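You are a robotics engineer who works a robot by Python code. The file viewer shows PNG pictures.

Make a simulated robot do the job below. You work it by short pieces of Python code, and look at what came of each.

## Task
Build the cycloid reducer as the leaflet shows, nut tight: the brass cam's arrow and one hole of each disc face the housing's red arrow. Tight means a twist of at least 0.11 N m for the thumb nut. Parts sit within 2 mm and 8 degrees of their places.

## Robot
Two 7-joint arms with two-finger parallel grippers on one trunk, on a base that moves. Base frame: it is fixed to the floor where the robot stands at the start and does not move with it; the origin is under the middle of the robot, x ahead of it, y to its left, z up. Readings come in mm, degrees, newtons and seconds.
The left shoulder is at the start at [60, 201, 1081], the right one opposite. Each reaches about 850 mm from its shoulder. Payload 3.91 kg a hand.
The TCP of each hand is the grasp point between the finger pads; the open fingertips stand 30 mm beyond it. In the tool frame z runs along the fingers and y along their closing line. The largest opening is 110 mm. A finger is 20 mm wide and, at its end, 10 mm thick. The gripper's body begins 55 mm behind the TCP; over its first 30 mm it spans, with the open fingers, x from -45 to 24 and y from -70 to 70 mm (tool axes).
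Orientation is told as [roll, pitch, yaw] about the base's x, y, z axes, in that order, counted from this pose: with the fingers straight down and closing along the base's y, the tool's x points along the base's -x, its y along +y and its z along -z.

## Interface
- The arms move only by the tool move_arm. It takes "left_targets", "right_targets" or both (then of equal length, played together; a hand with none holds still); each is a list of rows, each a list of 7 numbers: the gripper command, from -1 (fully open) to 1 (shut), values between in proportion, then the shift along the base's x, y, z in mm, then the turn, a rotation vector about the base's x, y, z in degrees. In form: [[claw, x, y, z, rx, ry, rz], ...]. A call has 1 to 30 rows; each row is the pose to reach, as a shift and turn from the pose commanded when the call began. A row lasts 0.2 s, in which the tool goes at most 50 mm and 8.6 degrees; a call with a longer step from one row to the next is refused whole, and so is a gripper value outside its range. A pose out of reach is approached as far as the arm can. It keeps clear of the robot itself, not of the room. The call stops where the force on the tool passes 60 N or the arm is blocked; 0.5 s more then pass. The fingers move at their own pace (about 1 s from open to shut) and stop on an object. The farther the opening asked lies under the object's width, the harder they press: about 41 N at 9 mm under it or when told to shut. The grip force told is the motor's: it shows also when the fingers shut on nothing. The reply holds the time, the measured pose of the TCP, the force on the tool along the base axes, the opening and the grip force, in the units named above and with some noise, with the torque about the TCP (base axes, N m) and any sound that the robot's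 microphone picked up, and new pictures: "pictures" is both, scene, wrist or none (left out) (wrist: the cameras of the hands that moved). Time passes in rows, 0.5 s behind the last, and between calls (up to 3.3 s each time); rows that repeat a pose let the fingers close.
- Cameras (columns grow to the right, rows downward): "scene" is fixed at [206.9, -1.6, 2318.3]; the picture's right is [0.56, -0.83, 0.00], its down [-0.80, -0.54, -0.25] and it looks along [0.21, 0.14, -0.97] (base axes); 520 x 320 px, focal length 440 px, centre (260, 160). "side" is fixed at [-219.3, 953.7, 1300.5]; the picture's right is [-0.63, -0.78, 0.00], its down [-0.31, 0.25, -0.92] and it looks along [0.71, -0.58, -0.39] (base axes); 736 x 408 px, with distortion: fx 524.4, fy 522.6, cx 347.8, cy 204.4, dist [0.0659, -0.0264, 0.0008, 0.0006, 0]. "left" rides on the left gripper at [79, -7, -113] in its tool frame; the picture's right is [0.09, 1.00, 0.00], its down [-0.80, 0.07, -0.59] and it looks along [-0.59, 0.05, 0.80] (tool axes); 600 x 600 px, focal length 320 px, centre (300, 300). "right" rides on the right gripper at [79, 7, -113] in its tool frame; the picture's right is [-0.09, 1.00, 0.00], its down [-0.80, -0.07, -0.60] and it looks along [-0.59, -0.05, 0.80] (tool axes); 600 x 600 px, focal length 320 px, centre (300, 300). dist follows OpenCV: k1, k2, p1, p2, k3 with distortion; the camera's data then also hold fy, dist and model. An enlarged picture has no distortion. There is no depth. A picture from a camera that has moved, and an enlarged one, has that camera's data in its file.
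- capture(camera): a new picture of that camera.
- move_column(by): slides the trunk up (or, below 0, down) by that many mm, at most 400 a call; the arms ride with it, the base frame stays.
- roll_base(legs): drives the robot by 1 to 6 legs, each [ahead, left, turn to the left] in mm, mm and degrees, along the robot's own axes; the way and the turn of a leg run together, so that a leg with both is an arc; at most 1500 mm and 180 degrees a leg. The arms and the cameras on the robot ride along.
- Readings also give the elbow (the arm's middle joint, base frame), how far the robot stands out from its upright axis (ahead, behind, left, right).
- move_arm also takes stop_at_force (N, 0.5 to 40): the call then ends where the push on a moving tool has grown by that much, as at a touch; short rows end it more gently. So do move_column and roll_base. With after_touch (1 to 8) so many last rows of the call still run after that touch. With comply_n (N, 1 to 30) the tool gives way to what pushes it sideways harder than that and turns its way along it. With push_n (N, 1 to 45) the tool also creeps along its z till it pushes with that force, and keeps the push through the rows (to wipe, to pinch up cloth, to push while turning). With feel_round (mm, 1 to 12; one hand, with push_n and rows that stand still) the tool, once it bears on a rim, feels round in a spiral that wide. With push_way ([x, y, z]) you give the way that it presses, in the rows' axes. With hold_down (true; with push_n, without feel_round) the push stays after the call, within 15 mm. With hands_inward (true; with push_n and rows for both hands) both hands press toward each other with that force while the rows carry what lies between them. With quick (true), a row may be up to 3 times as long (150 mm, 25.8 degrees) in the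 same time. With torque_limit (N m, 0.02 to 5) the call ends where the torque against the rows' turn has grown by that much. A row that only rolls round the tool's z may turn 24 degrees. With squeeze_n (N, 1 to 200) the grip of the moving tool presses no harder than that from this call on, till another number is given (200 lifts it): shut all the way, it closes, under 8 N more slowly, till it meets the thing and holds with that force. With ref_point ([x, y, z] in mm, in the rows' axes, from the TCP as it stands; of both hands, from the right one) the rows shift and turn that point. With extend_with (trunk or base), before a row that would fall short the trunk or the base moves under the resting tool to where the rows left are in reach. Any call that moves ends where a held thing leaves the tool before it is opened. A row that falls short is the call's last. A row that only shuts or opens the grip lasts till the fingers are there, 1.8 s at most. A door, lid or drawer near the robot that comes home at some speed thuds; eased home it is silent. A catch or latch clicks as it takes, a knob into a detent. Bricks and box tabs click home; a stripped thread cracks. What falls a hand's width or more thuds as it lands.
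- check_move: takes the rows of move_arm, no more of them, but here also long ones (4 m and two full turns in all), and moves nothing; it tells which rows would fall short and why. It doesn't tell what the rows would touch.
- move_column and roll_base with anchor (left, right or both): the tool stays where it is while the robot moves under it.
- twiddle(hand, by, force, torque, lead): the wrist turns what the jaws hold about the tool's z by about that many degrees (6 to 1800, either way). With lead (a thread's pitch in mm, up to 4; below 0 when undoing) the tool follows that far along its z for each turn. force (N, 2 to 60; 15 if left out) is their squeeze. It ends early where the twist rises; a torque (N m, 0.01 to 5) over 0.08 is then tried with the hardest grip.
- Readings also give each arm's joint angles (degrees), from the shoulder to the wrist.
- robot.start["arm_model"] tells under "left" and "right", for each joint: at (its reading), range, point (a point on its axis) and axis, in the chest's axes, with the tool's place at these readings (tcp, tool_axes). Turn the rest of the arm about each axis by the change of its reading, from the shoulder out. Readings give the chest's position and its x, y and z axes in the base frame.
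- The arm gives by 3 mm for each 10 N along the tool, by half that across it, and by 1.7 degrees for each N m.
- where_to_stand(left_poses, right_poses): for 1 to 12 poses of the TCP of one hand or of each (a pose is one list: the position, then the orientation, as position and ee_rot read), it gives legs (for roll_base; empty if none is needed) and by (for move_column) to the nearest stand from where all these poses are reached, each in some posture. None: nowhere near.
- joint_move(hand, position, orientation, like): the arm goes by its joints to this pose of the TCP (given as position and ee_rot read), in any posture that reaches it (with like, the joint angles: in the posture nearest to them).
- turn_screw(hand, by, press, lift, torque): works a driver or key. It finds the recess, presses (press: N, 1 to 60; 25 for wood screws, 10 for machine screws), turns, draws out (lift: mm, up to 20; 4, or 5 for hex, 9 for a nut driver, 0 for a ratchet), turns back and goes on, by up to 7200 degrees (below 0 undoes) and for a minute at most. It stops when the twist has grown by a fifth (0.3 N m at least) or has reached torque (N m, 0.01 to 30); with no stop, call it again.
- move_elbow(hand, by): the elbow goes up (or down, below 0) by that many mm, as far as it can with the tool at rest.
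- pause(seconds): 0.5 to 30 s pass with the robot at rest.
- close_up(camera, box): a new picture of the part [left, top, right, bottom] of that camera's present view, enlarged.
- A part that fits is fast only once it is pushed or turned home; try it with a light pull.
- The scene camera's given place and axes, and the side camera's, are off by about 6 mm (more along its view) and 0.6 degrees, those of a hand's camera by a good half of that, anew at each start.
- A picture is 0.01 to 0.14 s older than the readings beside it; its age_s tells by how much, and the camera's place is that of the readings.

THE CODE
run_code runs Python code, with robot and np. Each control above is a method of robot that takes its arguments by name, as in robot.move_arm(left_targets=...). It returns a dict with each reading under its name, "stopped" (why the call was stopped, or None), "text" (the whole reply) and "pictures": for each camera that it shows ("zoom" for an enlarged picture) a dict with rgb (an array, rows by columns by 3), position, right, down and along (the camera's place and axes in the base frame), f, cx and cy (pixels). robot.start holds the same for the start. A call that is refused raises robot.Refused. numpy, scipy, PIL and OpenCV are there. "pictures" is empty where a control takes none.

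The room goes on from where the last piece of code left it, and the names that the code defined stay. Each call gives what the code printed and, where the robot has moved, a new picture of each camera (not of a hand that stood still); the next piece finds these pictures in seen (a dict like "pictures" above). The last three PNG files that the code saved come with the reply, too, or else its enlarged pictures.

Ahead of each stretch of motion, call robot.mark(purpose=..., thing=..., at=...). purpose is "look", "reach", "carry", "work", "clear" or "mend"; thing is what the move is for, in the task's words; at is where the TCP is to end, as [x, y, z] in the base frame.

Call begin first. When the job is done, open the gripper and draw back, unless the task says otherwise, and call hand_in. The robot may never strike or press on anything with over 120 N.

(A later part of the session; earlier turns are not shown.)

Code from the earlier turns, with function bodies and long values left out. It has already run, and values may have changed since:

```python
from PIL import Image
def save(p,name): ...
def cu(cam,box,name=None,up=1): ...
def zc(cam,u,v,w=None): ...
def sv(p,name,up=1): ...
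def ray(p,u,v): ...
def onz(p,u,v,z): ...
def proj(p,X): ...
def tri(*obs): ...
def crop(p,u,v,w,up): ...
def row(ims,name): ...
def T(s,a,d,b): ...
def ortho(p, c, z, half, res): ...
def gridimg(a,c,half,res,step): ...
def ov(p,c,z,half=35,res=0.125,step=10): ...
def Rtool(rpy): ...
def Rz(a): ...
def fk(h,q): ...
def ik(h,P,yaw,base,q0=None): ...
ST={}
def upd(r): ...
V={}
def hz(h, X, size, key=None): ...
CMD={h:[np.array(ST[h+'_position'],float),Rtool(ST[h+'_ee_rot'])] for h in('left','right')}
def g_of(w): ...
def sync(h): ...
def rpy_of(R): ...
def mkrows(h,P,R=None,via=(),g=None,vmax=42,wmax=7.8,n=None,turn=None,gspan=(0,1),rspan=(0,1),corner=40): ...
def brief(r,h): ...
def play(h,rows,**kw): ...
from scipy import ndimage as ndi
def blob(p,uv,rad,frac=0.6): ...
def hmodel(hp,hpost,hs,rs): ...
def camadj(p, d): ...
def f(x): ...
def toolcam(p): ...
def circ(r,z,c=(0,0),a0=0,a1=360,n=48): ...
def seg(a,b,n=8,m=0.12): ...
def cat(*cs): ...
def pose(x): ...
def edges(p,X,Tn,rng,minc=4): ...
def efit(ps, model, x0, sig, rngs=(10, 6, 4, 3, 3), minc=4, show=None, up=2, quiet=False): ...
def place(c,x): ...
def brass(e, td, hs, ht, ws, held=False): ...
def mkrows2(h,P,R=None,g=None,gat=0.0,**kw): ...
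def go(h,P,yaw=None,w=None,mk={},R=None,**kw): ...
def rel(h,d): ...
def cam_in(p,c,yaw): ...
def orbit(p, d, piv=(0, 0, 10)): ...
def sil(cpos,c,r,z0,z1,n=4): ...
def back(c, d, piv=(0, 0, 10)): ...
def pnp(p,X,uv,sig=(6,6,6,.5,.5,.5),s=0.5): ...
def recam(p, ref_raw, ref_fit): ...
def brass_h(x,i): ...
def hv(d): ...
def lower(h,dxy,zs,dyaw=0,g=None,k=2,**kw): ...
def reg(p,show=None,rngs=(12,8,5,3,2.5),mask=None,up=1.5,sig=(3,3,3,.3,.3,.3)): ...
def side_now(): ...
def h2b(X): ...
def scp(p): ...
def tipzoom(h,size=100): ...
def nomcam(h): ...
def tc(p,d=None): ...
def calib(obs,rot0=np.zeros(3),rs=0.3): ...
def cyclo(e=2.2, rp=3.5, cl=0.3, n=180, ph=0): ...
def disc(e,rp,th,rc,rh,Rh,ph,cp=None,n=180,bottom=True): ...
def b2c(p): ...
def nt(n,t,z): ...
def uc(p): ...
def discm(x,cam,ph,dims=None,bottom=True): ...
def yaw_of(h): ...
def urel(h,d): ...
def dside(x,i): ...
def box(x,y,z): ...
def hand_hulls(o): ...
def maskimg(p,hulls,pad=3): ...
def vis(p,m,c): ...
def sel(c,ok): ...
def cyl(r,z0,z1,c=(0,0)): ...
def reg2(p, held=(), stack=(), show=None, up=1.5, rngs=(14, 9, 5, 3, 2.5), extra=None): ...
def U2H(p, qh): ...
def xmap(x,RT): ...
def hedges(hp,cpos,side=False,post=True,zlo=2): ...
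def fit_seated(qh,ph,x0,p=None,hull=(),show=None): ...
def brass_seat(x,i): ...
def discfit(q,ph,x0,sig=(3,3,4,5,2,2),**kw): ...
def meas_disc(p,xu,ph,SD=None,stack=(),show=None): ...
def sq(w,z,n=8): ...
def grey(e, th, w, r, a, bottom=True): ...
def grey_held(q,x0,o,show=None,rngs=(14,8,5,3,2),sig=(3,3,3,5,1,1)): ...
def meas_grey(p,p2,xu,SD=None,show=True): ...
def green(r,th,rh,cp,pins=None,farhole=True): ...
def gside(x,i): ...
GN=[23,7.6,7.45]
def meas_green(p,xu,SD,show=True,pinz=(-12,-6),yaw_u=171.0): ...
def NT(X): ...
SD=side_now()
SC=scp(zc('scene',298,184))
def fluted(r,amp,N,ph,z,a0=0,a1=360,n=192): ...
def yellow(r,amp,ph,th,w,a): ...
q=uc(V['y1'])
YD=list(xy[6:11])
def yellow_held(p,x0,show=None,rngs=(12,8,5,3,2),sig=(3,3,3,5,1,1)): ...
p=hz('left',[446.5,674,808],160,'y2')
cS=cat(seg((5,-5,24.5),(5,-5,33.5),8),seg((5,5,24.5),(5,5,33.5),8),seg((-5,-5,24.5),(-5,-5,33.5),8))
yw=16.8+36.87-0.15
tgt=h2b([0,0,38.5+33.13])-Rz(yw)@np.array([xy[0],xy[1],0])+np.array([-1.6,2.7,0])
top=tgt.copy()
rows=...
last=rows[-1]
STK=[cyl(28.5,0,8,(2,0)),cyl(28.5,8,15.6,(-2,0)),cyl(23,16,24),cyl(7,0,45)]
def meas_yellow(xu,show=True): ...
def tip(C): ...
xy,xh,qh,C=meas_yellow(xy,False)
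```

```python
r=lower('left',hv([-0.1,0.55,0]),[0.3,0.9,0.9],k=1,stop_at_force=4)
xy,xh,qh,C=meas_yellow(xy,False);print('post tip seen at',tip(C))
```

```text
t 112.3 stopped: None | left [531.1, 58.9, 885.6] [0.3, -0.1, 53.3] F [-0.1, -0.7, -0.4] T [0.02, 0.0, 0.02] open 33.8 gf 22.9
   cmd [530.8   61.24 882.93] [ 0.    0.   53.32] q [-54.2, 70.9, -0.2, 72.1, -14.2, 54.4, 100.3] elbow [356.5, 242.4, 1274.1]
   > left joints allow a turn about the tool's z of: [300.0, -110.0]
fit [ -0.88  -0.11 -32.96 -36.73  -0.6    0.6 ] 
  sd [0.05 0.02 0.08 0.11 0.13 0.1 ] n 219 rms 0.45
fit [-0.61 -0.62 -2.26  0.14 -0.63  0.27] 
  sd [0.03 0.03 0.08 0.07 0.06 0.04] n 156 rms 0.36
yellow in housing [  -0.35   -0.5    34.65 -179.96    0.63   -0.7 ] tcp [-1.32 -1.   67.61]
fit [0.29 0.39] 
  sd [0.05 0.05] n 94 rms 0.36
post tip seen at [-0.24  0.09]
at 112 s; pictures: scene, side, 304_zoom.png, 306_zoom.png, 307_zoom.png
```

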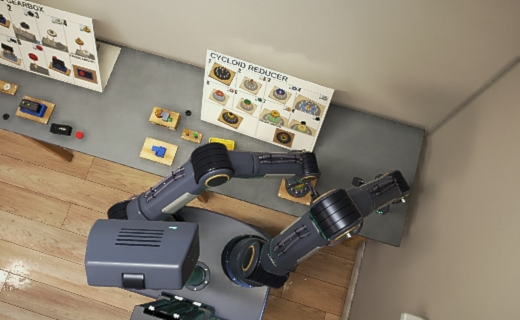

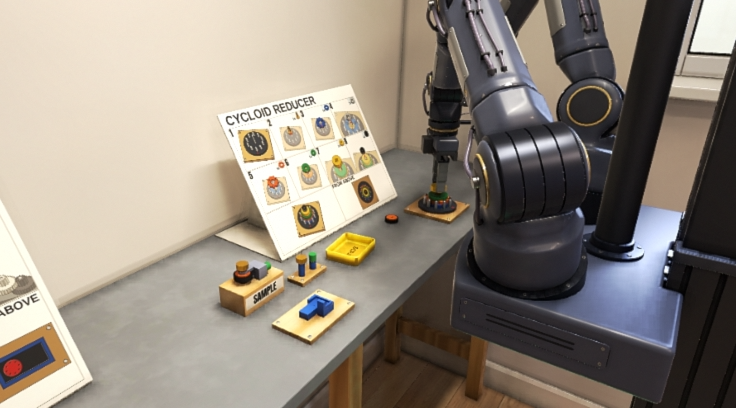

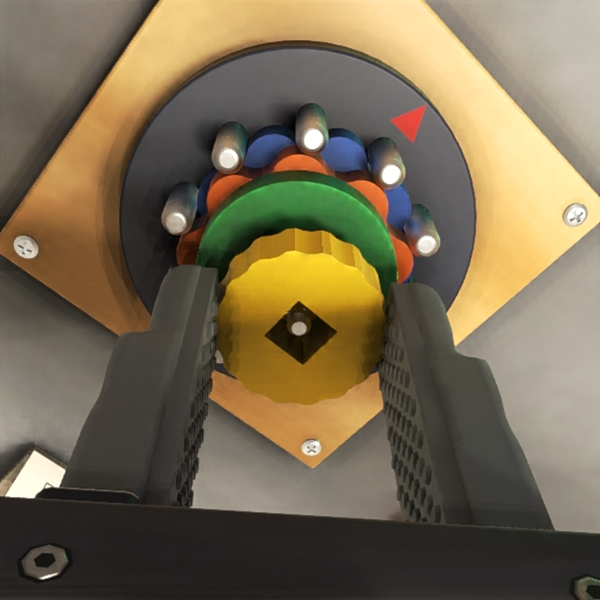

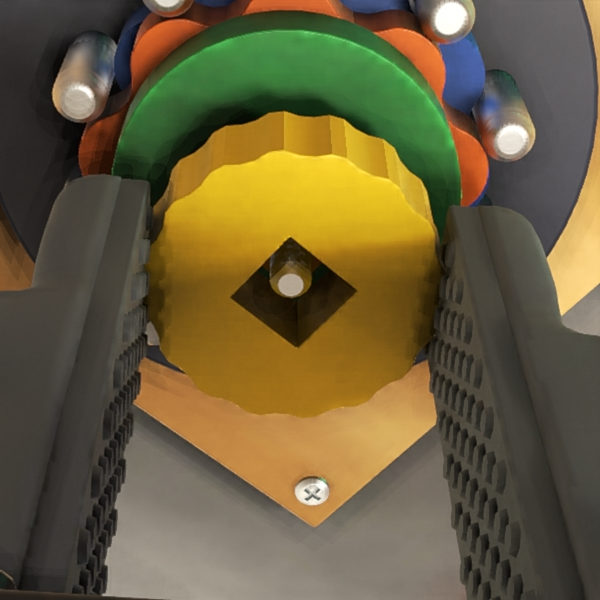

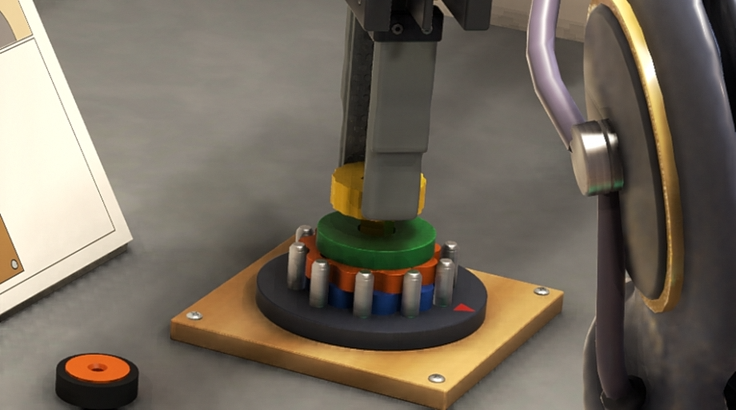

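```python
rows=[[1,*hv([x,y,0])[:2],-z,0,0,0] for x,y,z in[(.2,0.35,0.1),(.3,0.65,0.4),(.35,0.8,0.8),(.35,0.8,1.4),(.35,0.8,2.6),(.3,0.7,5),(.3,0.65,8),(.3,0.65,10),(.3,0.65,11),(.3,0.65,11.6)]]
r=play('left',rows,stop_at_force=6)
xy,xh,qh,C=meas_yellow(xy,False);print('post tip seen at',tip(C))
```

```text
t 114.1 stopped: stopped in row 6 (left hand): the force on the tool changed by as much as was asked; the commanded pose now lies on the row's line, as far along as the tool got | left [531.1, 56.2, 885.0] [0.1, 0.0, 53.3] F [-0.2, 0.0, 0.5] T [-0.02, -0.02, 0.01] open 33.8 gf 22.5
   cmd [531.1  56.2 885. ] [ 0.1  0.  53.3] q [-54.3, 71.1, -0.3, 71.9, -14.1, 54.5, 100.4] elbow [355.8, 243.2, 1271.3]
   > left joints allow a turn about the tool's z of: [300.0, -110.0]
   > stopped in row 6 (left hand): the force on the tool changed by as much as was asked; the commanded pose now lies on the row's line, as far along as the tool got
fit [ -0.9   -0.1  -32.92 -36.78  -0.53   0.6 ] 
  sd [0.05 0.02 0.08 0.11 0.12 0.1 ] n 219 rms 0.45
fit [-2.04 -0.03 -2.59  0.04 -0.65  0.3 ] 
  sd [0.03 0.03 0.08 0.07 0.06 0.04] n 155 rms 0.38
yellow in housing [  0.33   0.87  34.69 179.98   0.59  -0.77] tcp [-0.68  0.37 67.61]
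fit [0.29 0.39] 
  sd [0.05 0.05] n 95 rms 0.41
post tip seen at [-0.25  0.08]
at 114 s; pictures: scene, side, 311_zoom.png, 313_zoom.png, 314_zoom.png
```

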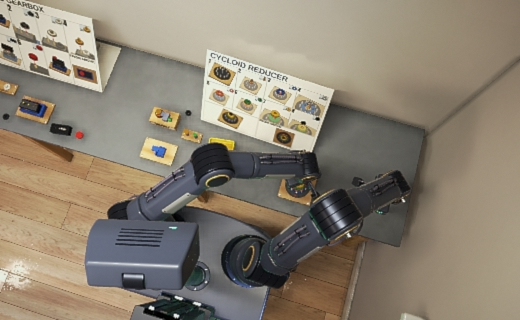

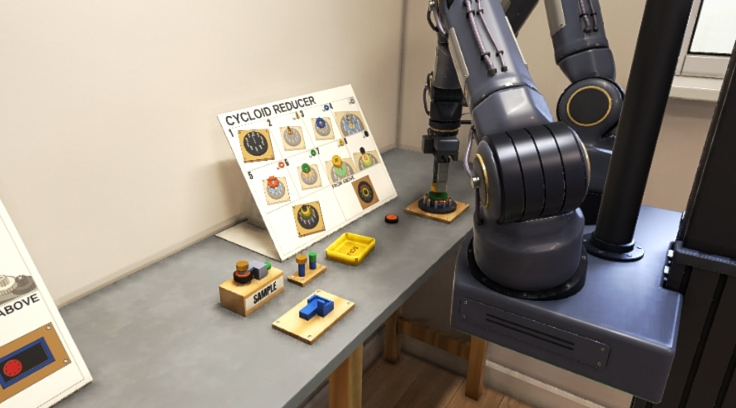

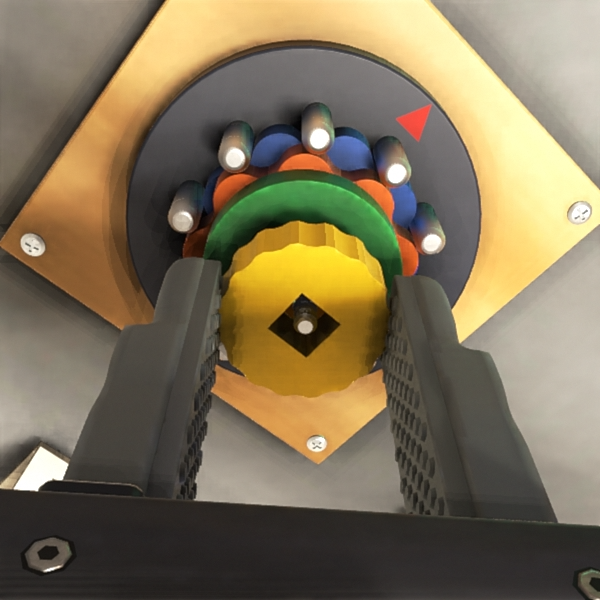

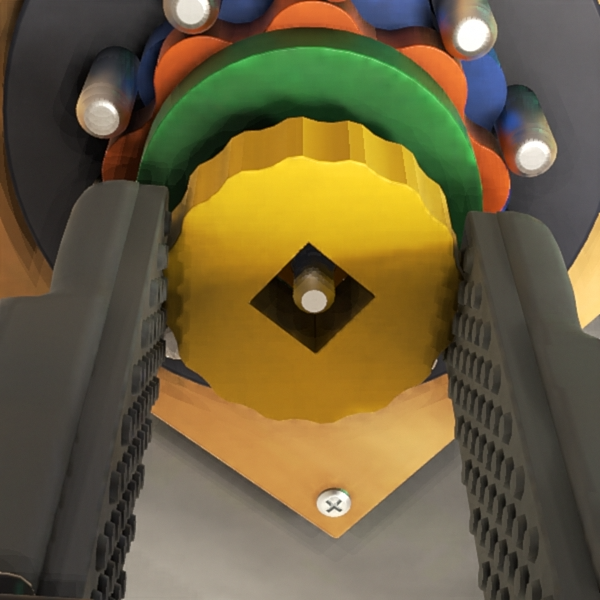

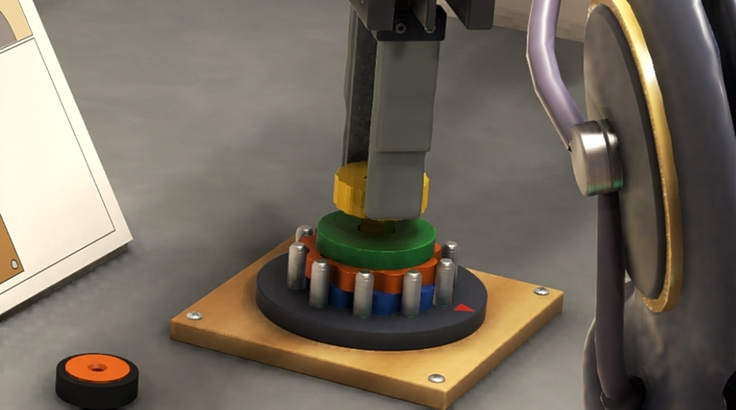

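```python
rows=[[1,*hv([x,y,0])[:2],-z,0,0,0] for x,y,z in[(0,0,0.8),(-.1,-.2,1.0),(-.2,-.4,1.1),(-.3,-.6,1.2),(-.35,-.7,1.5),(-.35,-.7,2.4),(-.3,-.6,4.5),(-.3,-.55,7.5),(-.3,-.55,9.8),(-.3,-.55,11),(-.3,-.55,11.7)]]
r=play('left',rows,stop_at_force=8)
xy,xh,qh,C=meas_yellow(xy,False);print('post tip seen at',tip(C))
```

```text
t 116.5 stopped: None | left [531.6, 56.6, 874.2] [0.2, -0.2, 53.4] F [-0.3, -0.1, 1.4] T [0.04, -0.03, 0.01] open 33.8 gf 23.0
   cmd [531.23  56.81 873.3 ] [ 0.1  0.  53.3] q [-54.1, 72.1, -0.5, 71.9, -14.2, 53.3, 100.4] elbow [357.4, 239.4, 1267.1]
   > left joints allow a turn about the tool's z of: [300.0, -110.0]
fit [ -0.72  -0.09 -33.04 -37.11  -0.44   0.11] 
  sd [0.05 0.02 0.08 0.11 0.13 0.1 ] n 219 rms 0.46
fit [-1.75  0.24 -1.58  0.03 -0.62  0.31] 
  sd [0.03 0.03 0.08 0.07 0.06 0.04] n 157 rms 0.39
yellow in housing [ -0.68   0.15  24.19 179.69   0.22  -0.35] tcp [-1.5  -0.24 57.23]
fit [0.25 0.36] 
  sd [0.05 0.05] n 93 rms 0.30
post tip seen at [-0.32 -0.01]
at 117 s; pictures: scene, left, side, 318_zoom.png, 320_zoom.png, 321_zoom.png
```

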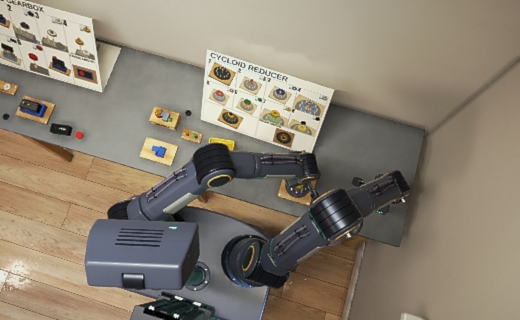

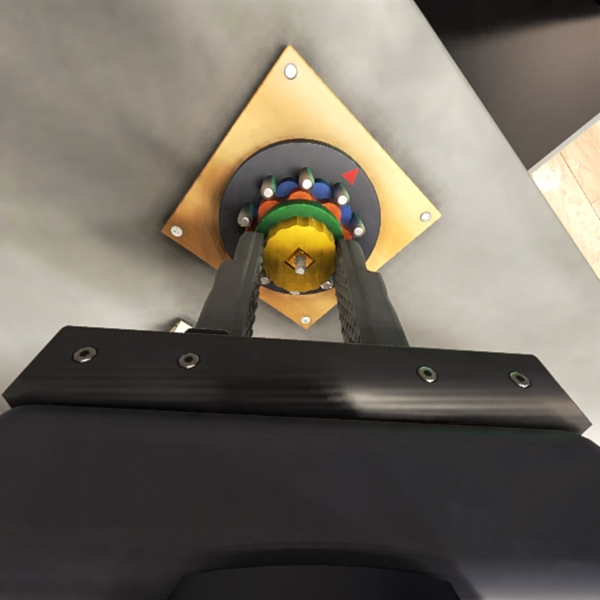

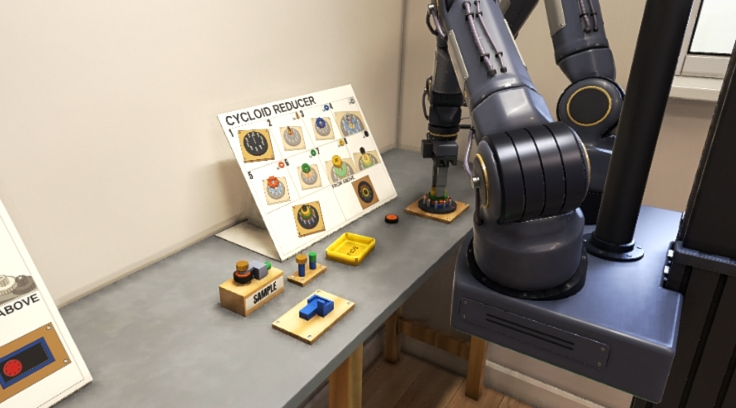

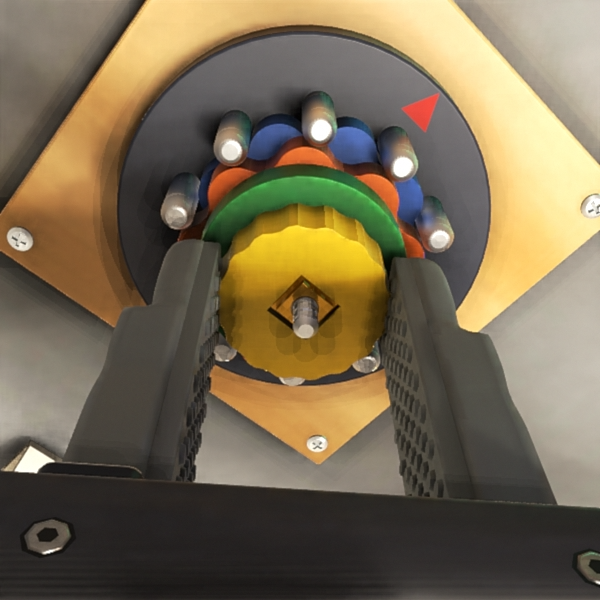

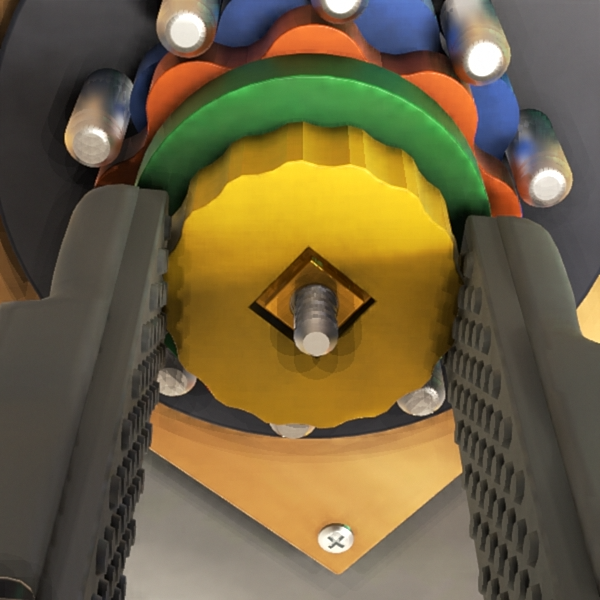

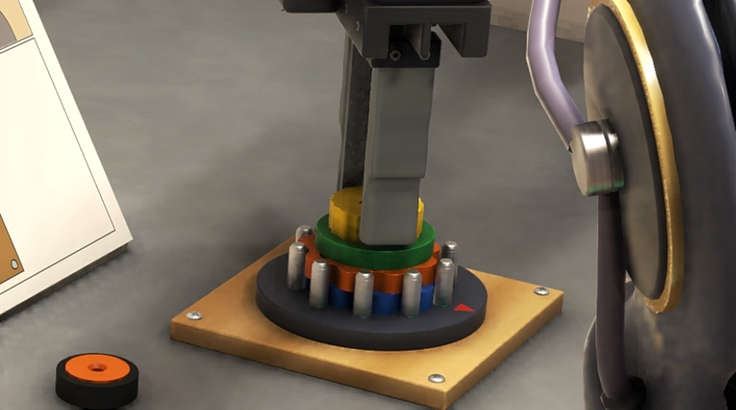

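```python
CMD['left']=[np.array([531.4,61.3,872.0]),Rtool([0,0,53.32])]
robot.mark(purpose='clear',thing='yellow knob',at=[531.5,57,935])
r=play('left',[[g_of(41),0,0,0,0,0,0]])
pz=recam(hz('left',h2b([0,0,40]),100),None,qh); crop(pz,300,300,200,5).save('b.png'); V['post']=pz
robot.mark(purpose='reach',thing='thumb nut',at=[539,537,831])
r=go('left',[539.6,540,860],104,34,mk=dict(via=[rel('left',[0,0,62]),nt(590,300,936),nt(670,358,928)],vmax=42,corner=36,rspan=(0.15,0.75),gat=0.25))
b=hz('left',[539,537,808],120,'n1'); sv(b,'a.png',1.5)
```

```text
t 117.3 stopped: None | left [532.2, 56.7, 872.7] [0.3, -0.2, 53.4] F [-0.1, 0.8, -0.2] T [-0.01, -0.04, 0.01] open 40.7 gf 0.2
   cmd [531.4  61.3 872. ] [ 0.    0.   53.32] q [-54.2, 72.3, -0.5, 71.9, -14.2, 53.3, 100.4] elbow [360.5, 237.7, 1264.8]
   > left joints allow a turn about the tool's z of: [300.0, -110.0]
t 121.1 stopped: None | left [539.7, 537.3, 860.5] [0.2, -0.4, 104.1] F [0.2, 0.8, 0.6] T [0.03, 0.01, -0.01] open 33.9 gf 0.0
   cmd [539.6 540.  860. ] [  0.   0. 104.] q [-10.0, 48.5, -19.1, 92.8, -9.8, 39.8, 91.7] elbow [345.1, 492.5, 1307.4]
   > left joints allow a turn about the tool's z of: [300.0, -130.0]
at 121 s; pictures: scene, left, side, b.png, a.png
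```

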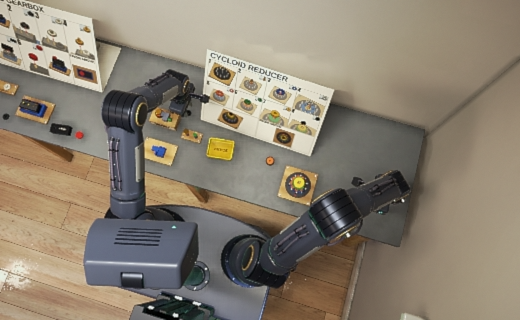

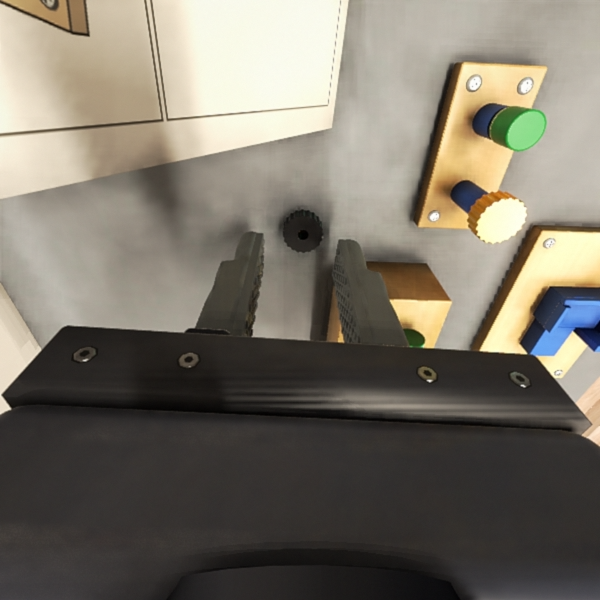

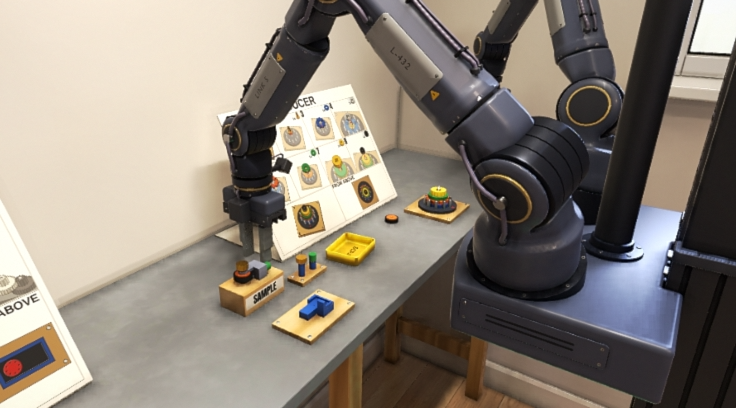

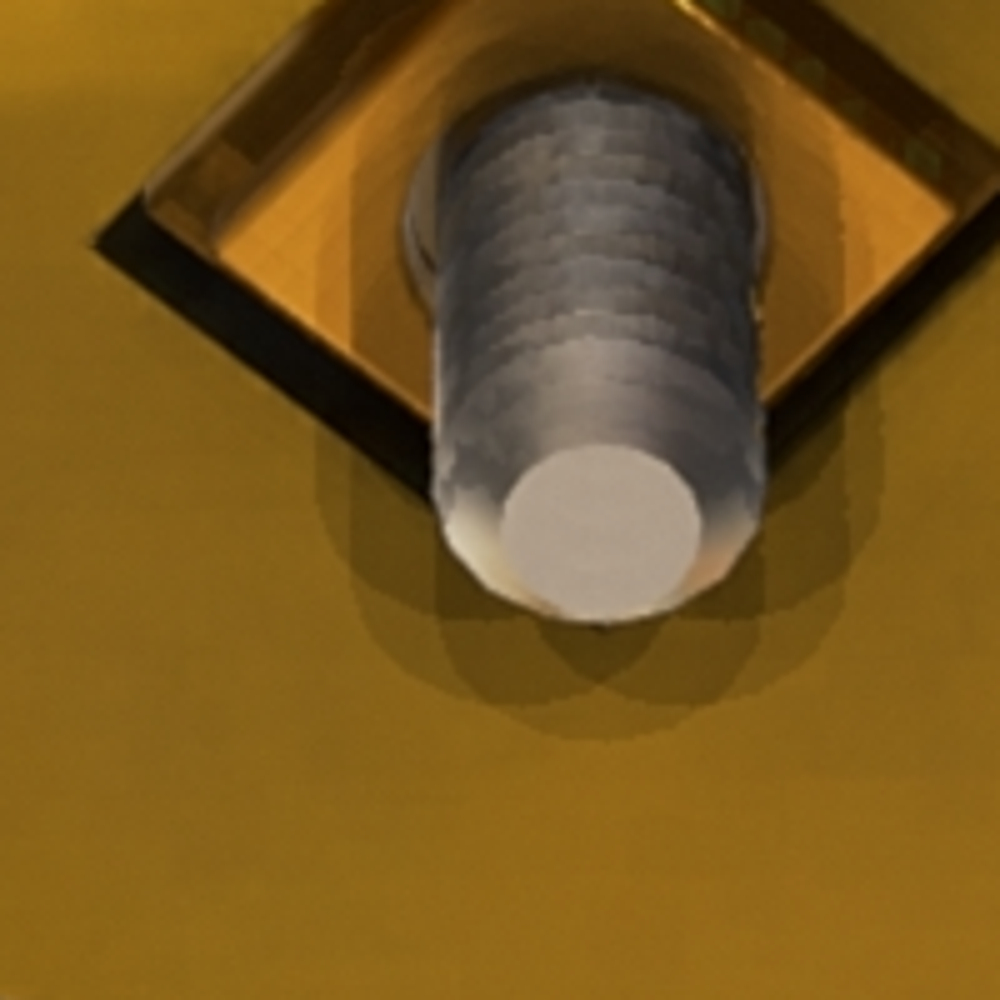

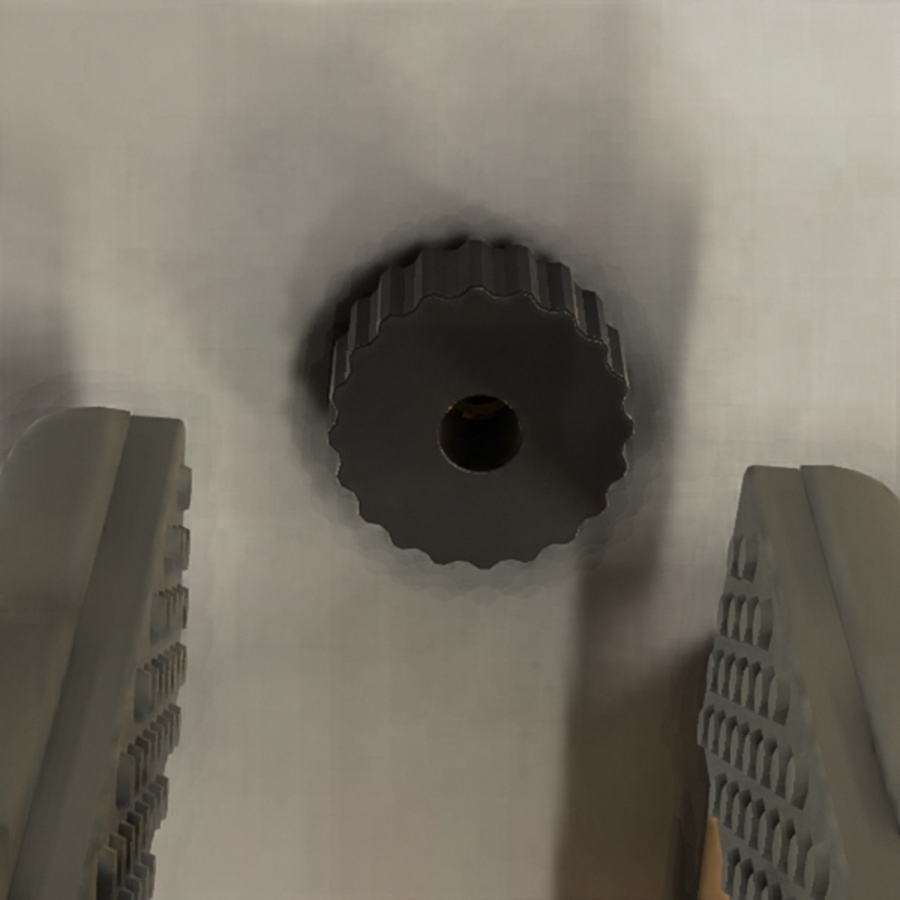

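```python
pz=V['post'];t0=tip(pz);d=pz['position'][:2]/np.linalg.norm(pz['position'][:2]);zs=np.arange(36,43,0.02)
g=np.asarray(pz['rgb']).astype('float32').mean(2);prof=0
for da in(-.4,-.2,0,.2,.4):
    dd=np.array([[np.cos(da),-np.sin(da)],[np.sin(da),np.cos(da)]])@d
    uv=proj(pz,np.c_[np.tile(t0+2.5*dd,(len(zs),1)),zs])-.5;prof=prof+ndi.map_coordinates(g,[uv[:,1],uv[:,0]],order=1)
prof-=ndi.gaussian_filter1d(prof,50)
print([(round(P_,2),round(abs(np.mean(prof*np.exp(2j*np.pi*zs/P_))),1)) for P_ in np.arange(.6,1.7,.05)])
def nutm(r,amp,ph,th,rh,a): return cat(fluted(r,amp,20,ph,th,1,361,200),fluted(r,amp,20,ph,0,a-40,a+40,36),circ(rh,th,n=30))
q=uc(V['n1']);c0=onz(q,481/1.5,433/1.5,-51.8);print(c0,[np.linalg.norm(onz(q,u/1.5,v/1.5,-51.8)-c0) for u,v in[(634,425),(330,435),(480,287),(485,568)]])
pk=onz(q,634/1.5,425/1.5,-51.8)-c0;ph=np.degrees(np.arctan2(pk[1],pk[0]))%18
xn=efit([q],lambda x,i:place(nutm(*x[6:11],180),x),[c0[0],c0[1],-61.8,0,-.3,-.1,11.2,.8,ph,10,2.9],[3,3,.1,.01,.1,.1,.5,.3,3,1,.3],rngs=(8,5,3,2),show='a.png',up=1.5,minc=2)
```

```text
[(np.float64(0.6), np.float64(0.8)), (np.float64(0.65), np.float64(0.9)), (np.float64(0.7), np.float64(0.2)), (np.float64(0.75), np.float64(0.5)), (np.float64(0.8), np.float64(0.7)), (np.float64(0.85), np.float64(0.9)), (np.float64(0.9), np.float64(1.5)), (np.float64(0.95), np.float64(1.1)), (np.float64(1.0), np.float64(1.2)), (np.float64(1.05), np.float64(1.0)), (np.float64(1.1), np.float64(0.6)), (np.float64(1.15), np.float64(0.4)), (np.float64(1.2), np.float64(0.5)), (np.float64(1.25), np.float64(0.9)), (np.float64(1.3), np.float64(1.7)), (np.float64(1.35), np.float64(2.6)), (np.float64(1.4), np.float64(3.2)), (np.float64(1.45), np.float64(3.4)), (np.float64(1.5), np.float64(3.3)), (np.float64(1.55), np.float64(3.1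)), (np.float64(1.6), np.float64(2.7)), (np.float64(1.65), np.float64(2.5))]
[ -0.48   1.97 -51.8 ] [np.float64(11.166651245623392), np.float64(11.033102522175517), np.float64(11.087700290498503), np.float64(11.055616303961347)]
fit [ -0.09   1.94 -61.8   -0.    -0.28  -0.04  11.39   0.82   6.92   9.27   3.  ] 
  sd [0.05 0.02 0.1  0.01 0.09 0.09 0.03 0.03 0.09 0.07 0.02] n 265 rms 0.50
at 121 s; pictures: a.png
```

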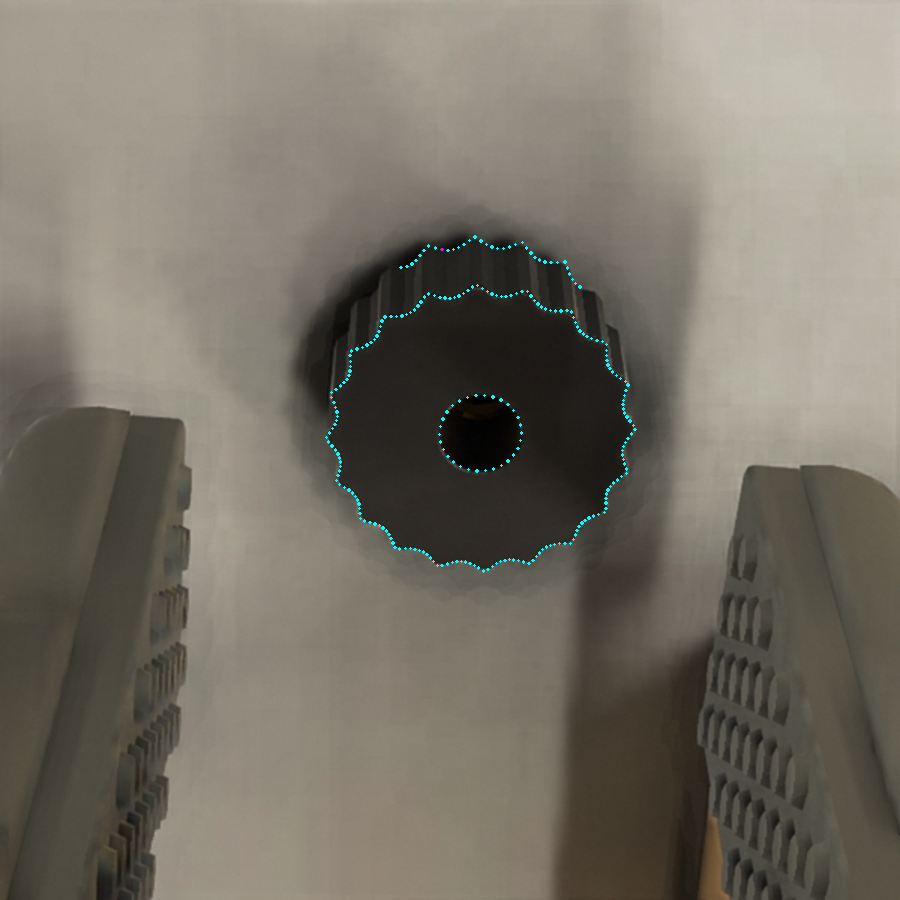

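```python
ND=list(xn[6:11])
rows=mkrows2('left',urel('left',[xn[0]-0.3,xn[1],-29.0]),Rtool([0,0,104-2.1]),g=g_of(30),vmax=11)
rows+=[rows[-1][:],[1]+rows[-1][1:]]
r=play('left',rows,squeeze_n=20)
def nut_held(p,x0,show=None,rngs=(10,6,4,3,2),sig=(3,3,3,3,1,1)):
    q=uc(p);c=nutm(*ND,180-x0[3]);c=sel(c,np.abs(place(c,x0)[0][:,1])<9.7)
    return efit([q],lambda x,i:place(c,x),x0,sig,show=show,rngs=rngs,up=1.5,minc=2)
p=hz('left',[539,537,806],120,'n2');xn=nut_held(p,[0,0,-32.8,2.1,-.3,-.1],'a.png')
```

```text
t 123.1 stopped: None | left [538.2, 534.9, 832.6] [0.0, -0.4, 102.3] F [-0.8, -1.1, 0.1] T [-0.01, 0.0, 0.01] open 20.5 gf 18.8
   cmd [537.81 539.15 831.  ] [  0.    0.  101.9] q [-8.8, 51.6, -18.7, 93.3, -10.1, 35.8, 90.2] elbow [358.2, 493.4, 1292.9]
   > left joints allow a turn about the tool's z of: [300.0, -130.0]
fit [ -0.7    0.17 -30.47   2.18   0.42   2.45] 
  sd [0.08 0.03 0.13 0.11 0.18 0.13] n 195 rms 0.57
at 123 s; pictures: scene, left, side, a.png
```

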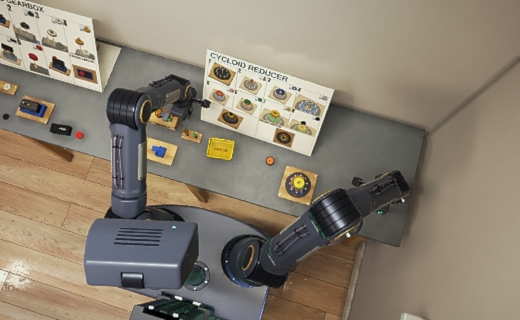

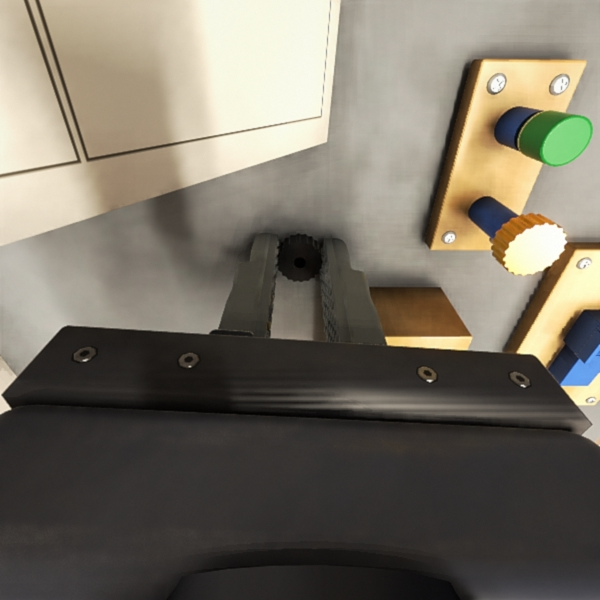

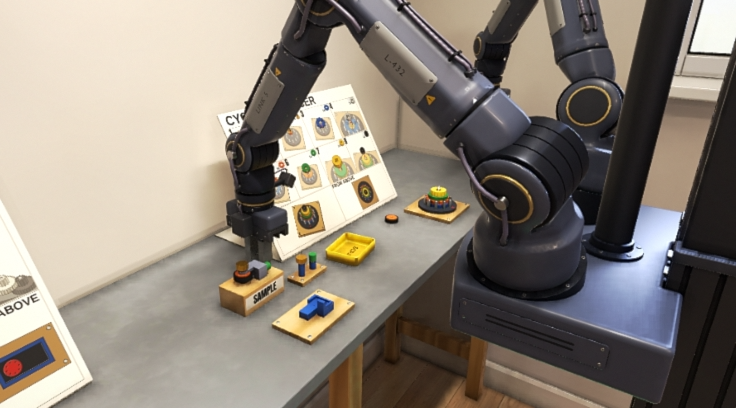

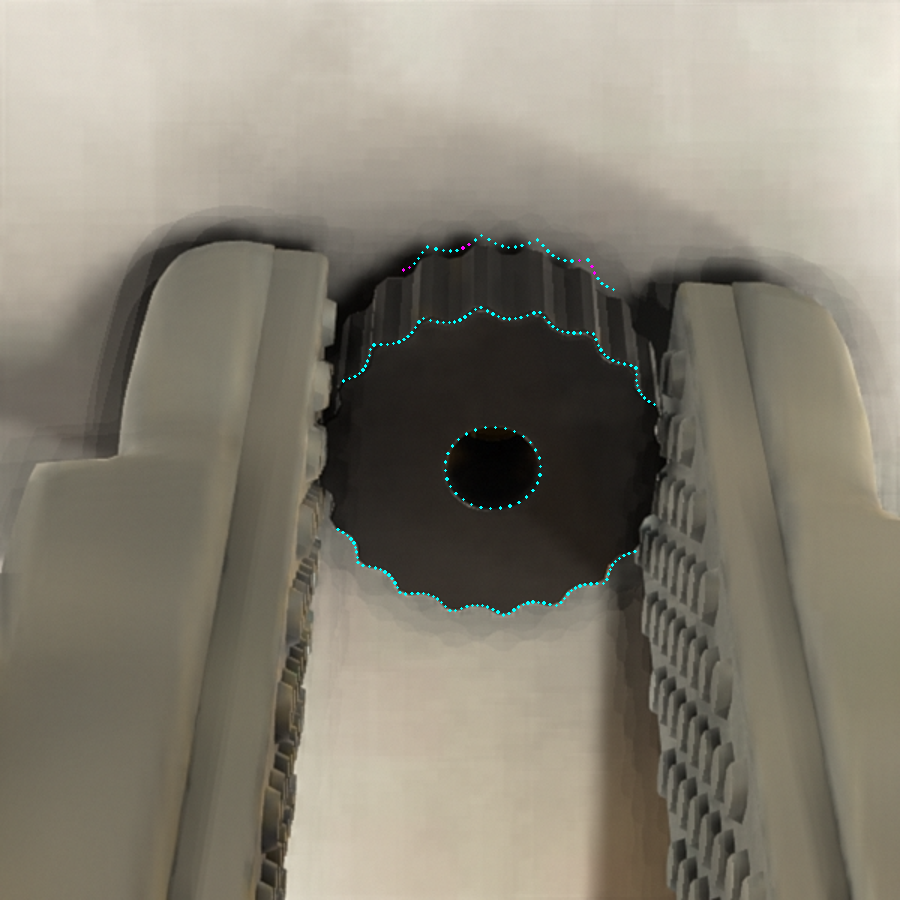

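```python
def nut_top(p,x0,r=11.39,free=False,show=None,tilt=.1):
    q=uc(p)
    def m(x,i): return place(cat(fluted(x[6],.82,20,6.92,9.27,1,361,200),circ(3.0*x[6]/11.39,9.27,n=30)),x)
    ok=np.abs(m(np.r_[x0[:6],r],0)[0][:,1]-(0 if p['open']<25 else 0))<(9.7 if p['open']<25 else 50)
    return efit([q],lambda x,i:sel(m(x,i),ok),np.r_[x0[:6],r],[3,3,.01 if free else 3,3,tilt,tilt,.5 if free else .001],rngs=(6,4,3,2),minc=2,show=show,up=1.5)
a_=nut_top(V['n1'],[-.09,1.94,-61.8,0,-.3,-.1],free=True)
b_=nut_top(V['n2'],[0,0,-32,2.1,-.3,-.1],r=a_[6])
b2_=nut_top(V['n2'],[0,0,-32,2.1,-.3,-.1],r=a_[6],tilt=3)
print(V['n1']['position'],V['n2']['position'])
```

```text
fit [ -0.09   1.94 -61.8    0.02  -0.29  -0.05  11.39] 
  sd [0.02 0.02 0.01 0.09 0.09 0.09 0.01] n 229 rms 0.49
fit [  1.3    0.2  -33.31   1.68  -0.32  -0.04  11.39] 
  sd [0.09 0.02 0.15 0.1  0.09 0.09 0.  ] n 166 rms 0.53
fit [  0.52   0.2  -32.22   1.98   0.18   0.99  11.39] 
  sd [0.19 0.03 0.26 0.11 0.21 0.25 0.  ] n 162 rms 0.52
[565.  461.5 973.7] [559.9 459.6 946. ]
at 123 s; pictures: none, as the robot has not moved
```

```python
xn=np.array([0.95,0.2,-32.8,1.8,-.3,-.1])
robot.mark(purpose='carry',thing='thumb nut',at=[531,58,891])
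yw=17
tgt=h2b([0,0,49+32.8])-Rz(yw)@np.array([xn[0],xn[1],0])+np.array([-1.5,2.6,0])
top=tgt.copy();top[2]=925
r=go('left',tgt,yw,mk=dict(via=[rel('left',[0,0,100]),nt(590,310,938),top],vmax=42,corner=30,rspan=(0.27,0.88)))
STK=[cyl(28.5,0,8,(2,0)),cyl(28.5,8,15.6,(-2,0)),cyl(23,16,24),cyl(18,24,35.5),cyl(4,0,45)]
p=hz('left',h2b([0,0,32]),260,'n3');p2=hz('left',np.array(ST['left_position'])-[0,0,28],110,'n4');SD=side_now()
row([Image.fromarray(p2['rgb']).resize((900,900),Image.BICUBIC),crop(SD,380,160,180,5)],'a.png')
```

```text
t 127.9 stopped: None | left [528.6, 55.7, 899.0] [0.1, 0.0, 17.5] F [-0.1, 0.1, -0.5] T [0.03, 0.02, 0.02] open 20.4 gf 18.6
   cmd [529.25  60.13 897.2 ] [ 0.  0. 17.] q [-50.2, 69.9, 7.7, 72.4, -22.8, 56.8, 69.8] elbow [370.7, 266.5, 1276.0]
   > left joints allow a turn about the tool's z of: [260.0, -140.0]
at 128 s; pictures: scene, left, side, a.png
```

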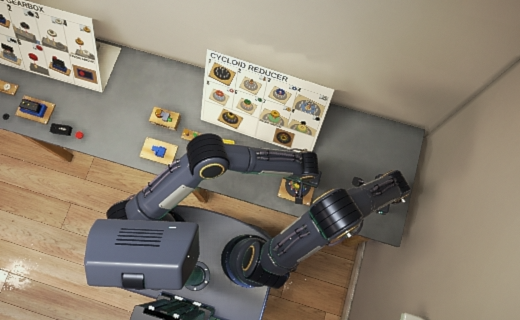

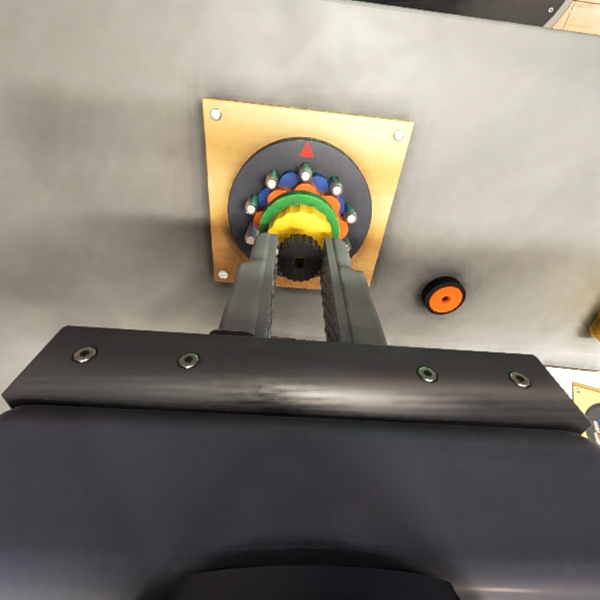

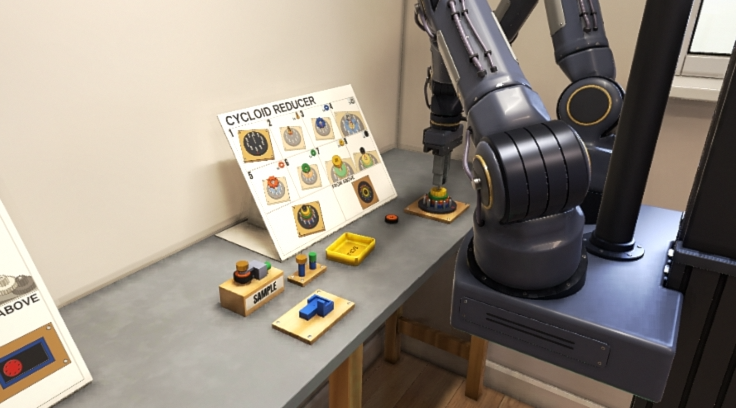

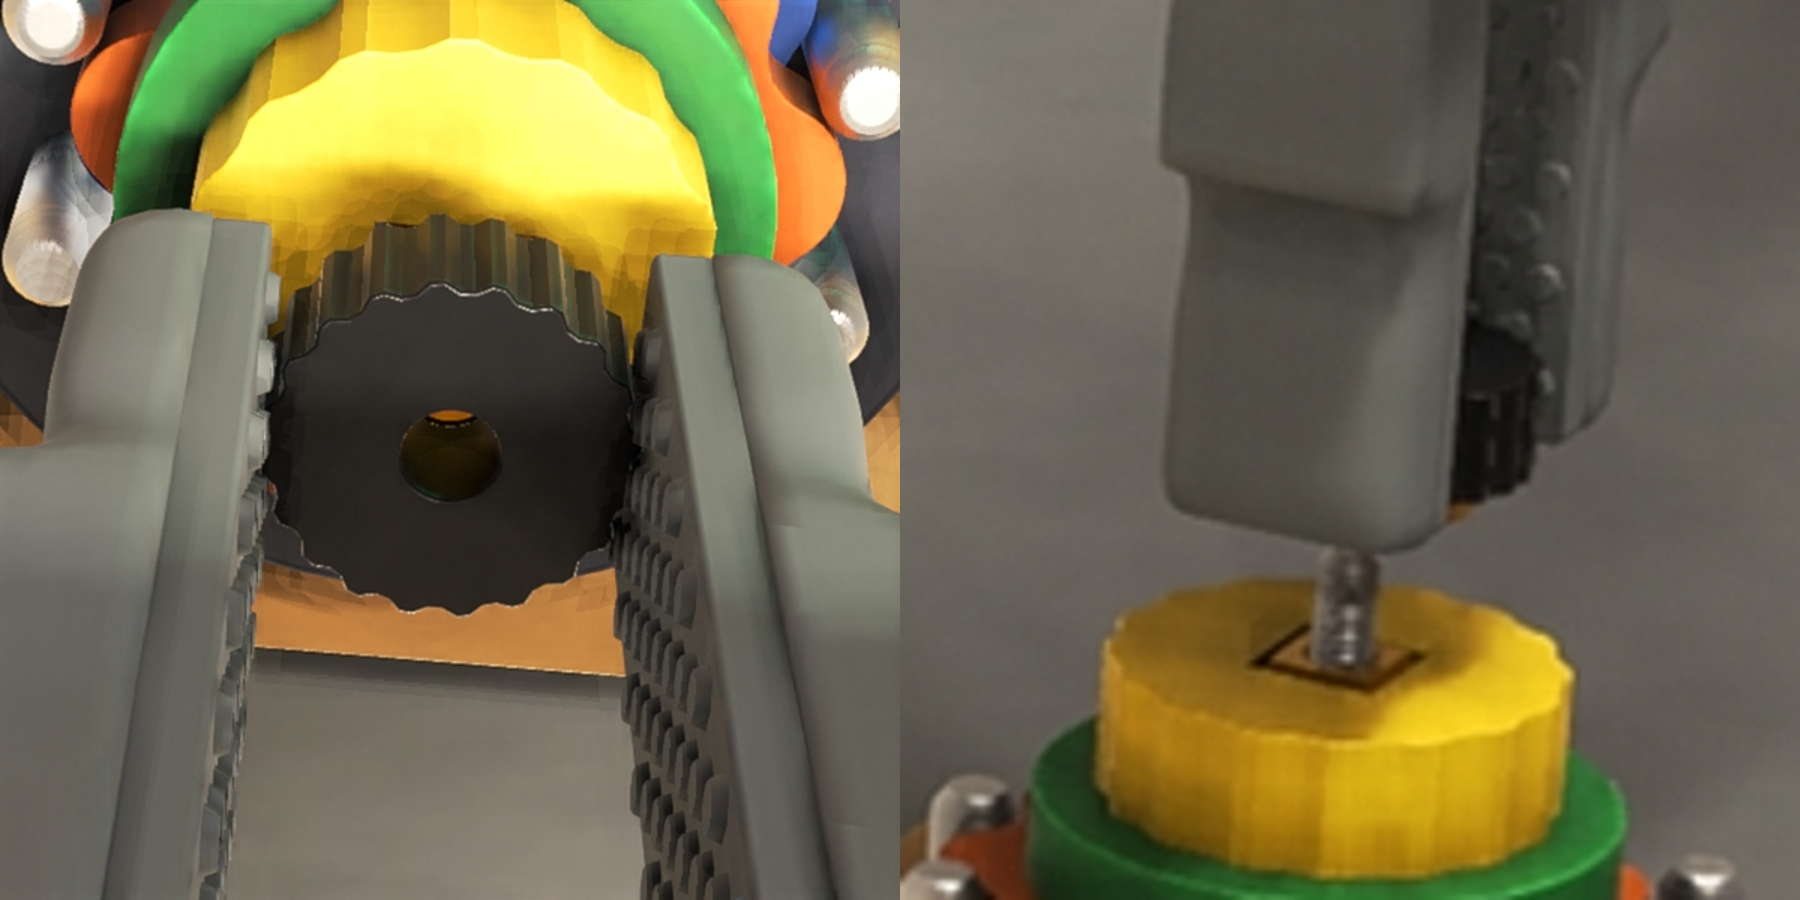

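```python
qh=reg2(V['n3'],[cyl(12,-34,-22,(1,0))],STK);RT=U2H(V['n3'],qh);print('tcp',RT[1])
C=recam(V['n4'],None,qh);xh=xmap(xn,RT);print(xh)
def flut2(r,amp,N,ph,z,a0,a1,n):
    a=np.radians(np.linspace(a0,a1,n,endpoint=False));f=lambda a:r-amp*(1-np.cos(N*(a-np.radians(ph))))/2
    P=np.c_[f(a)*np.cos(a),f(a)*np.sin(a),np.full(n,z)];b=a+1e-4;Tn=np.c_[f(b)*np.cos(b),f(b)*np.sin(b),np.full(n,z)]-P
    return P,Tn/np.linalg.norm(Tn,axis=1)[:,None]
def nutj(x,i,SD=None):
    r,amp,th,rh=x[6:10]
    if i==0: c=cat(flut2(r,amp,20,6.92,th,180-58,180+58,66),flut2(r,amp,20,6.92,th,-58,58,66),flut2(r,amp,20,6.92,0,180-50,180+50,56),circ(rh,th,n=30))
    else:
        c=cat(circ(r-.25,th,a0=150,a1=235,n=12),circ(r-.25,0,a0=150,a1=185,n=10),seg(((r-.15)*np.cos(np.radians(201)),(r-.15)*np.sin(np.radians(201)),0),((r-.15)*np.cos(np.radians(201)),(r-.15)*np.sin(np.radians(201)),th),10))
    return place(c,x)
xj=efit([C,SD],nutj,np.r_[xh[:4],0,0,11.1,.6,8.8,3],[3,3,3,3,.3,.3,.3,.3,1,.2],rngs=(8,5,3,2),minc=2,show='a.png',up=2)
im=Image.open('a.png');row([im.crop((200,200,1000,1000)),im.crop((1200+660,240,1200+860,440)).resize((800,800),Image.BICUBIC)],'c.png')
for z in(-1,-2,-3): print(z,(proj(SD,xj[:3]+[5*np.cos(np.radians(-30)),5*np.sin(np.radians(-30)),z])-[290,70])*5+[900,0])
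```

```text
fit [-2.74 -0.84 -2.67 -0.05 -0.57  0.25] 
  sd [0.03 0.03 0.09 0.07 0.08 0.05] n 159 rms 0.25
tcp [ 1.29  0.63 81.33]
[   0.69    0.36   48.53 -177.44    0.2    -0.51]
fit [   2.66    0.57   52.5  -177.49    0.06   -0.6    10.83    0.65    8.9     2.97] 
  sd [0.05 0.02 0.11 0.09 0.13 0.17 0.02 0.02 0.06 0.02] n 250 rms 0.43
-1 [1430.59  495.77]
-2 [1429.56  507.88]
-3 [1428.53  519.99]
at 128 s; pictures: c.png
```

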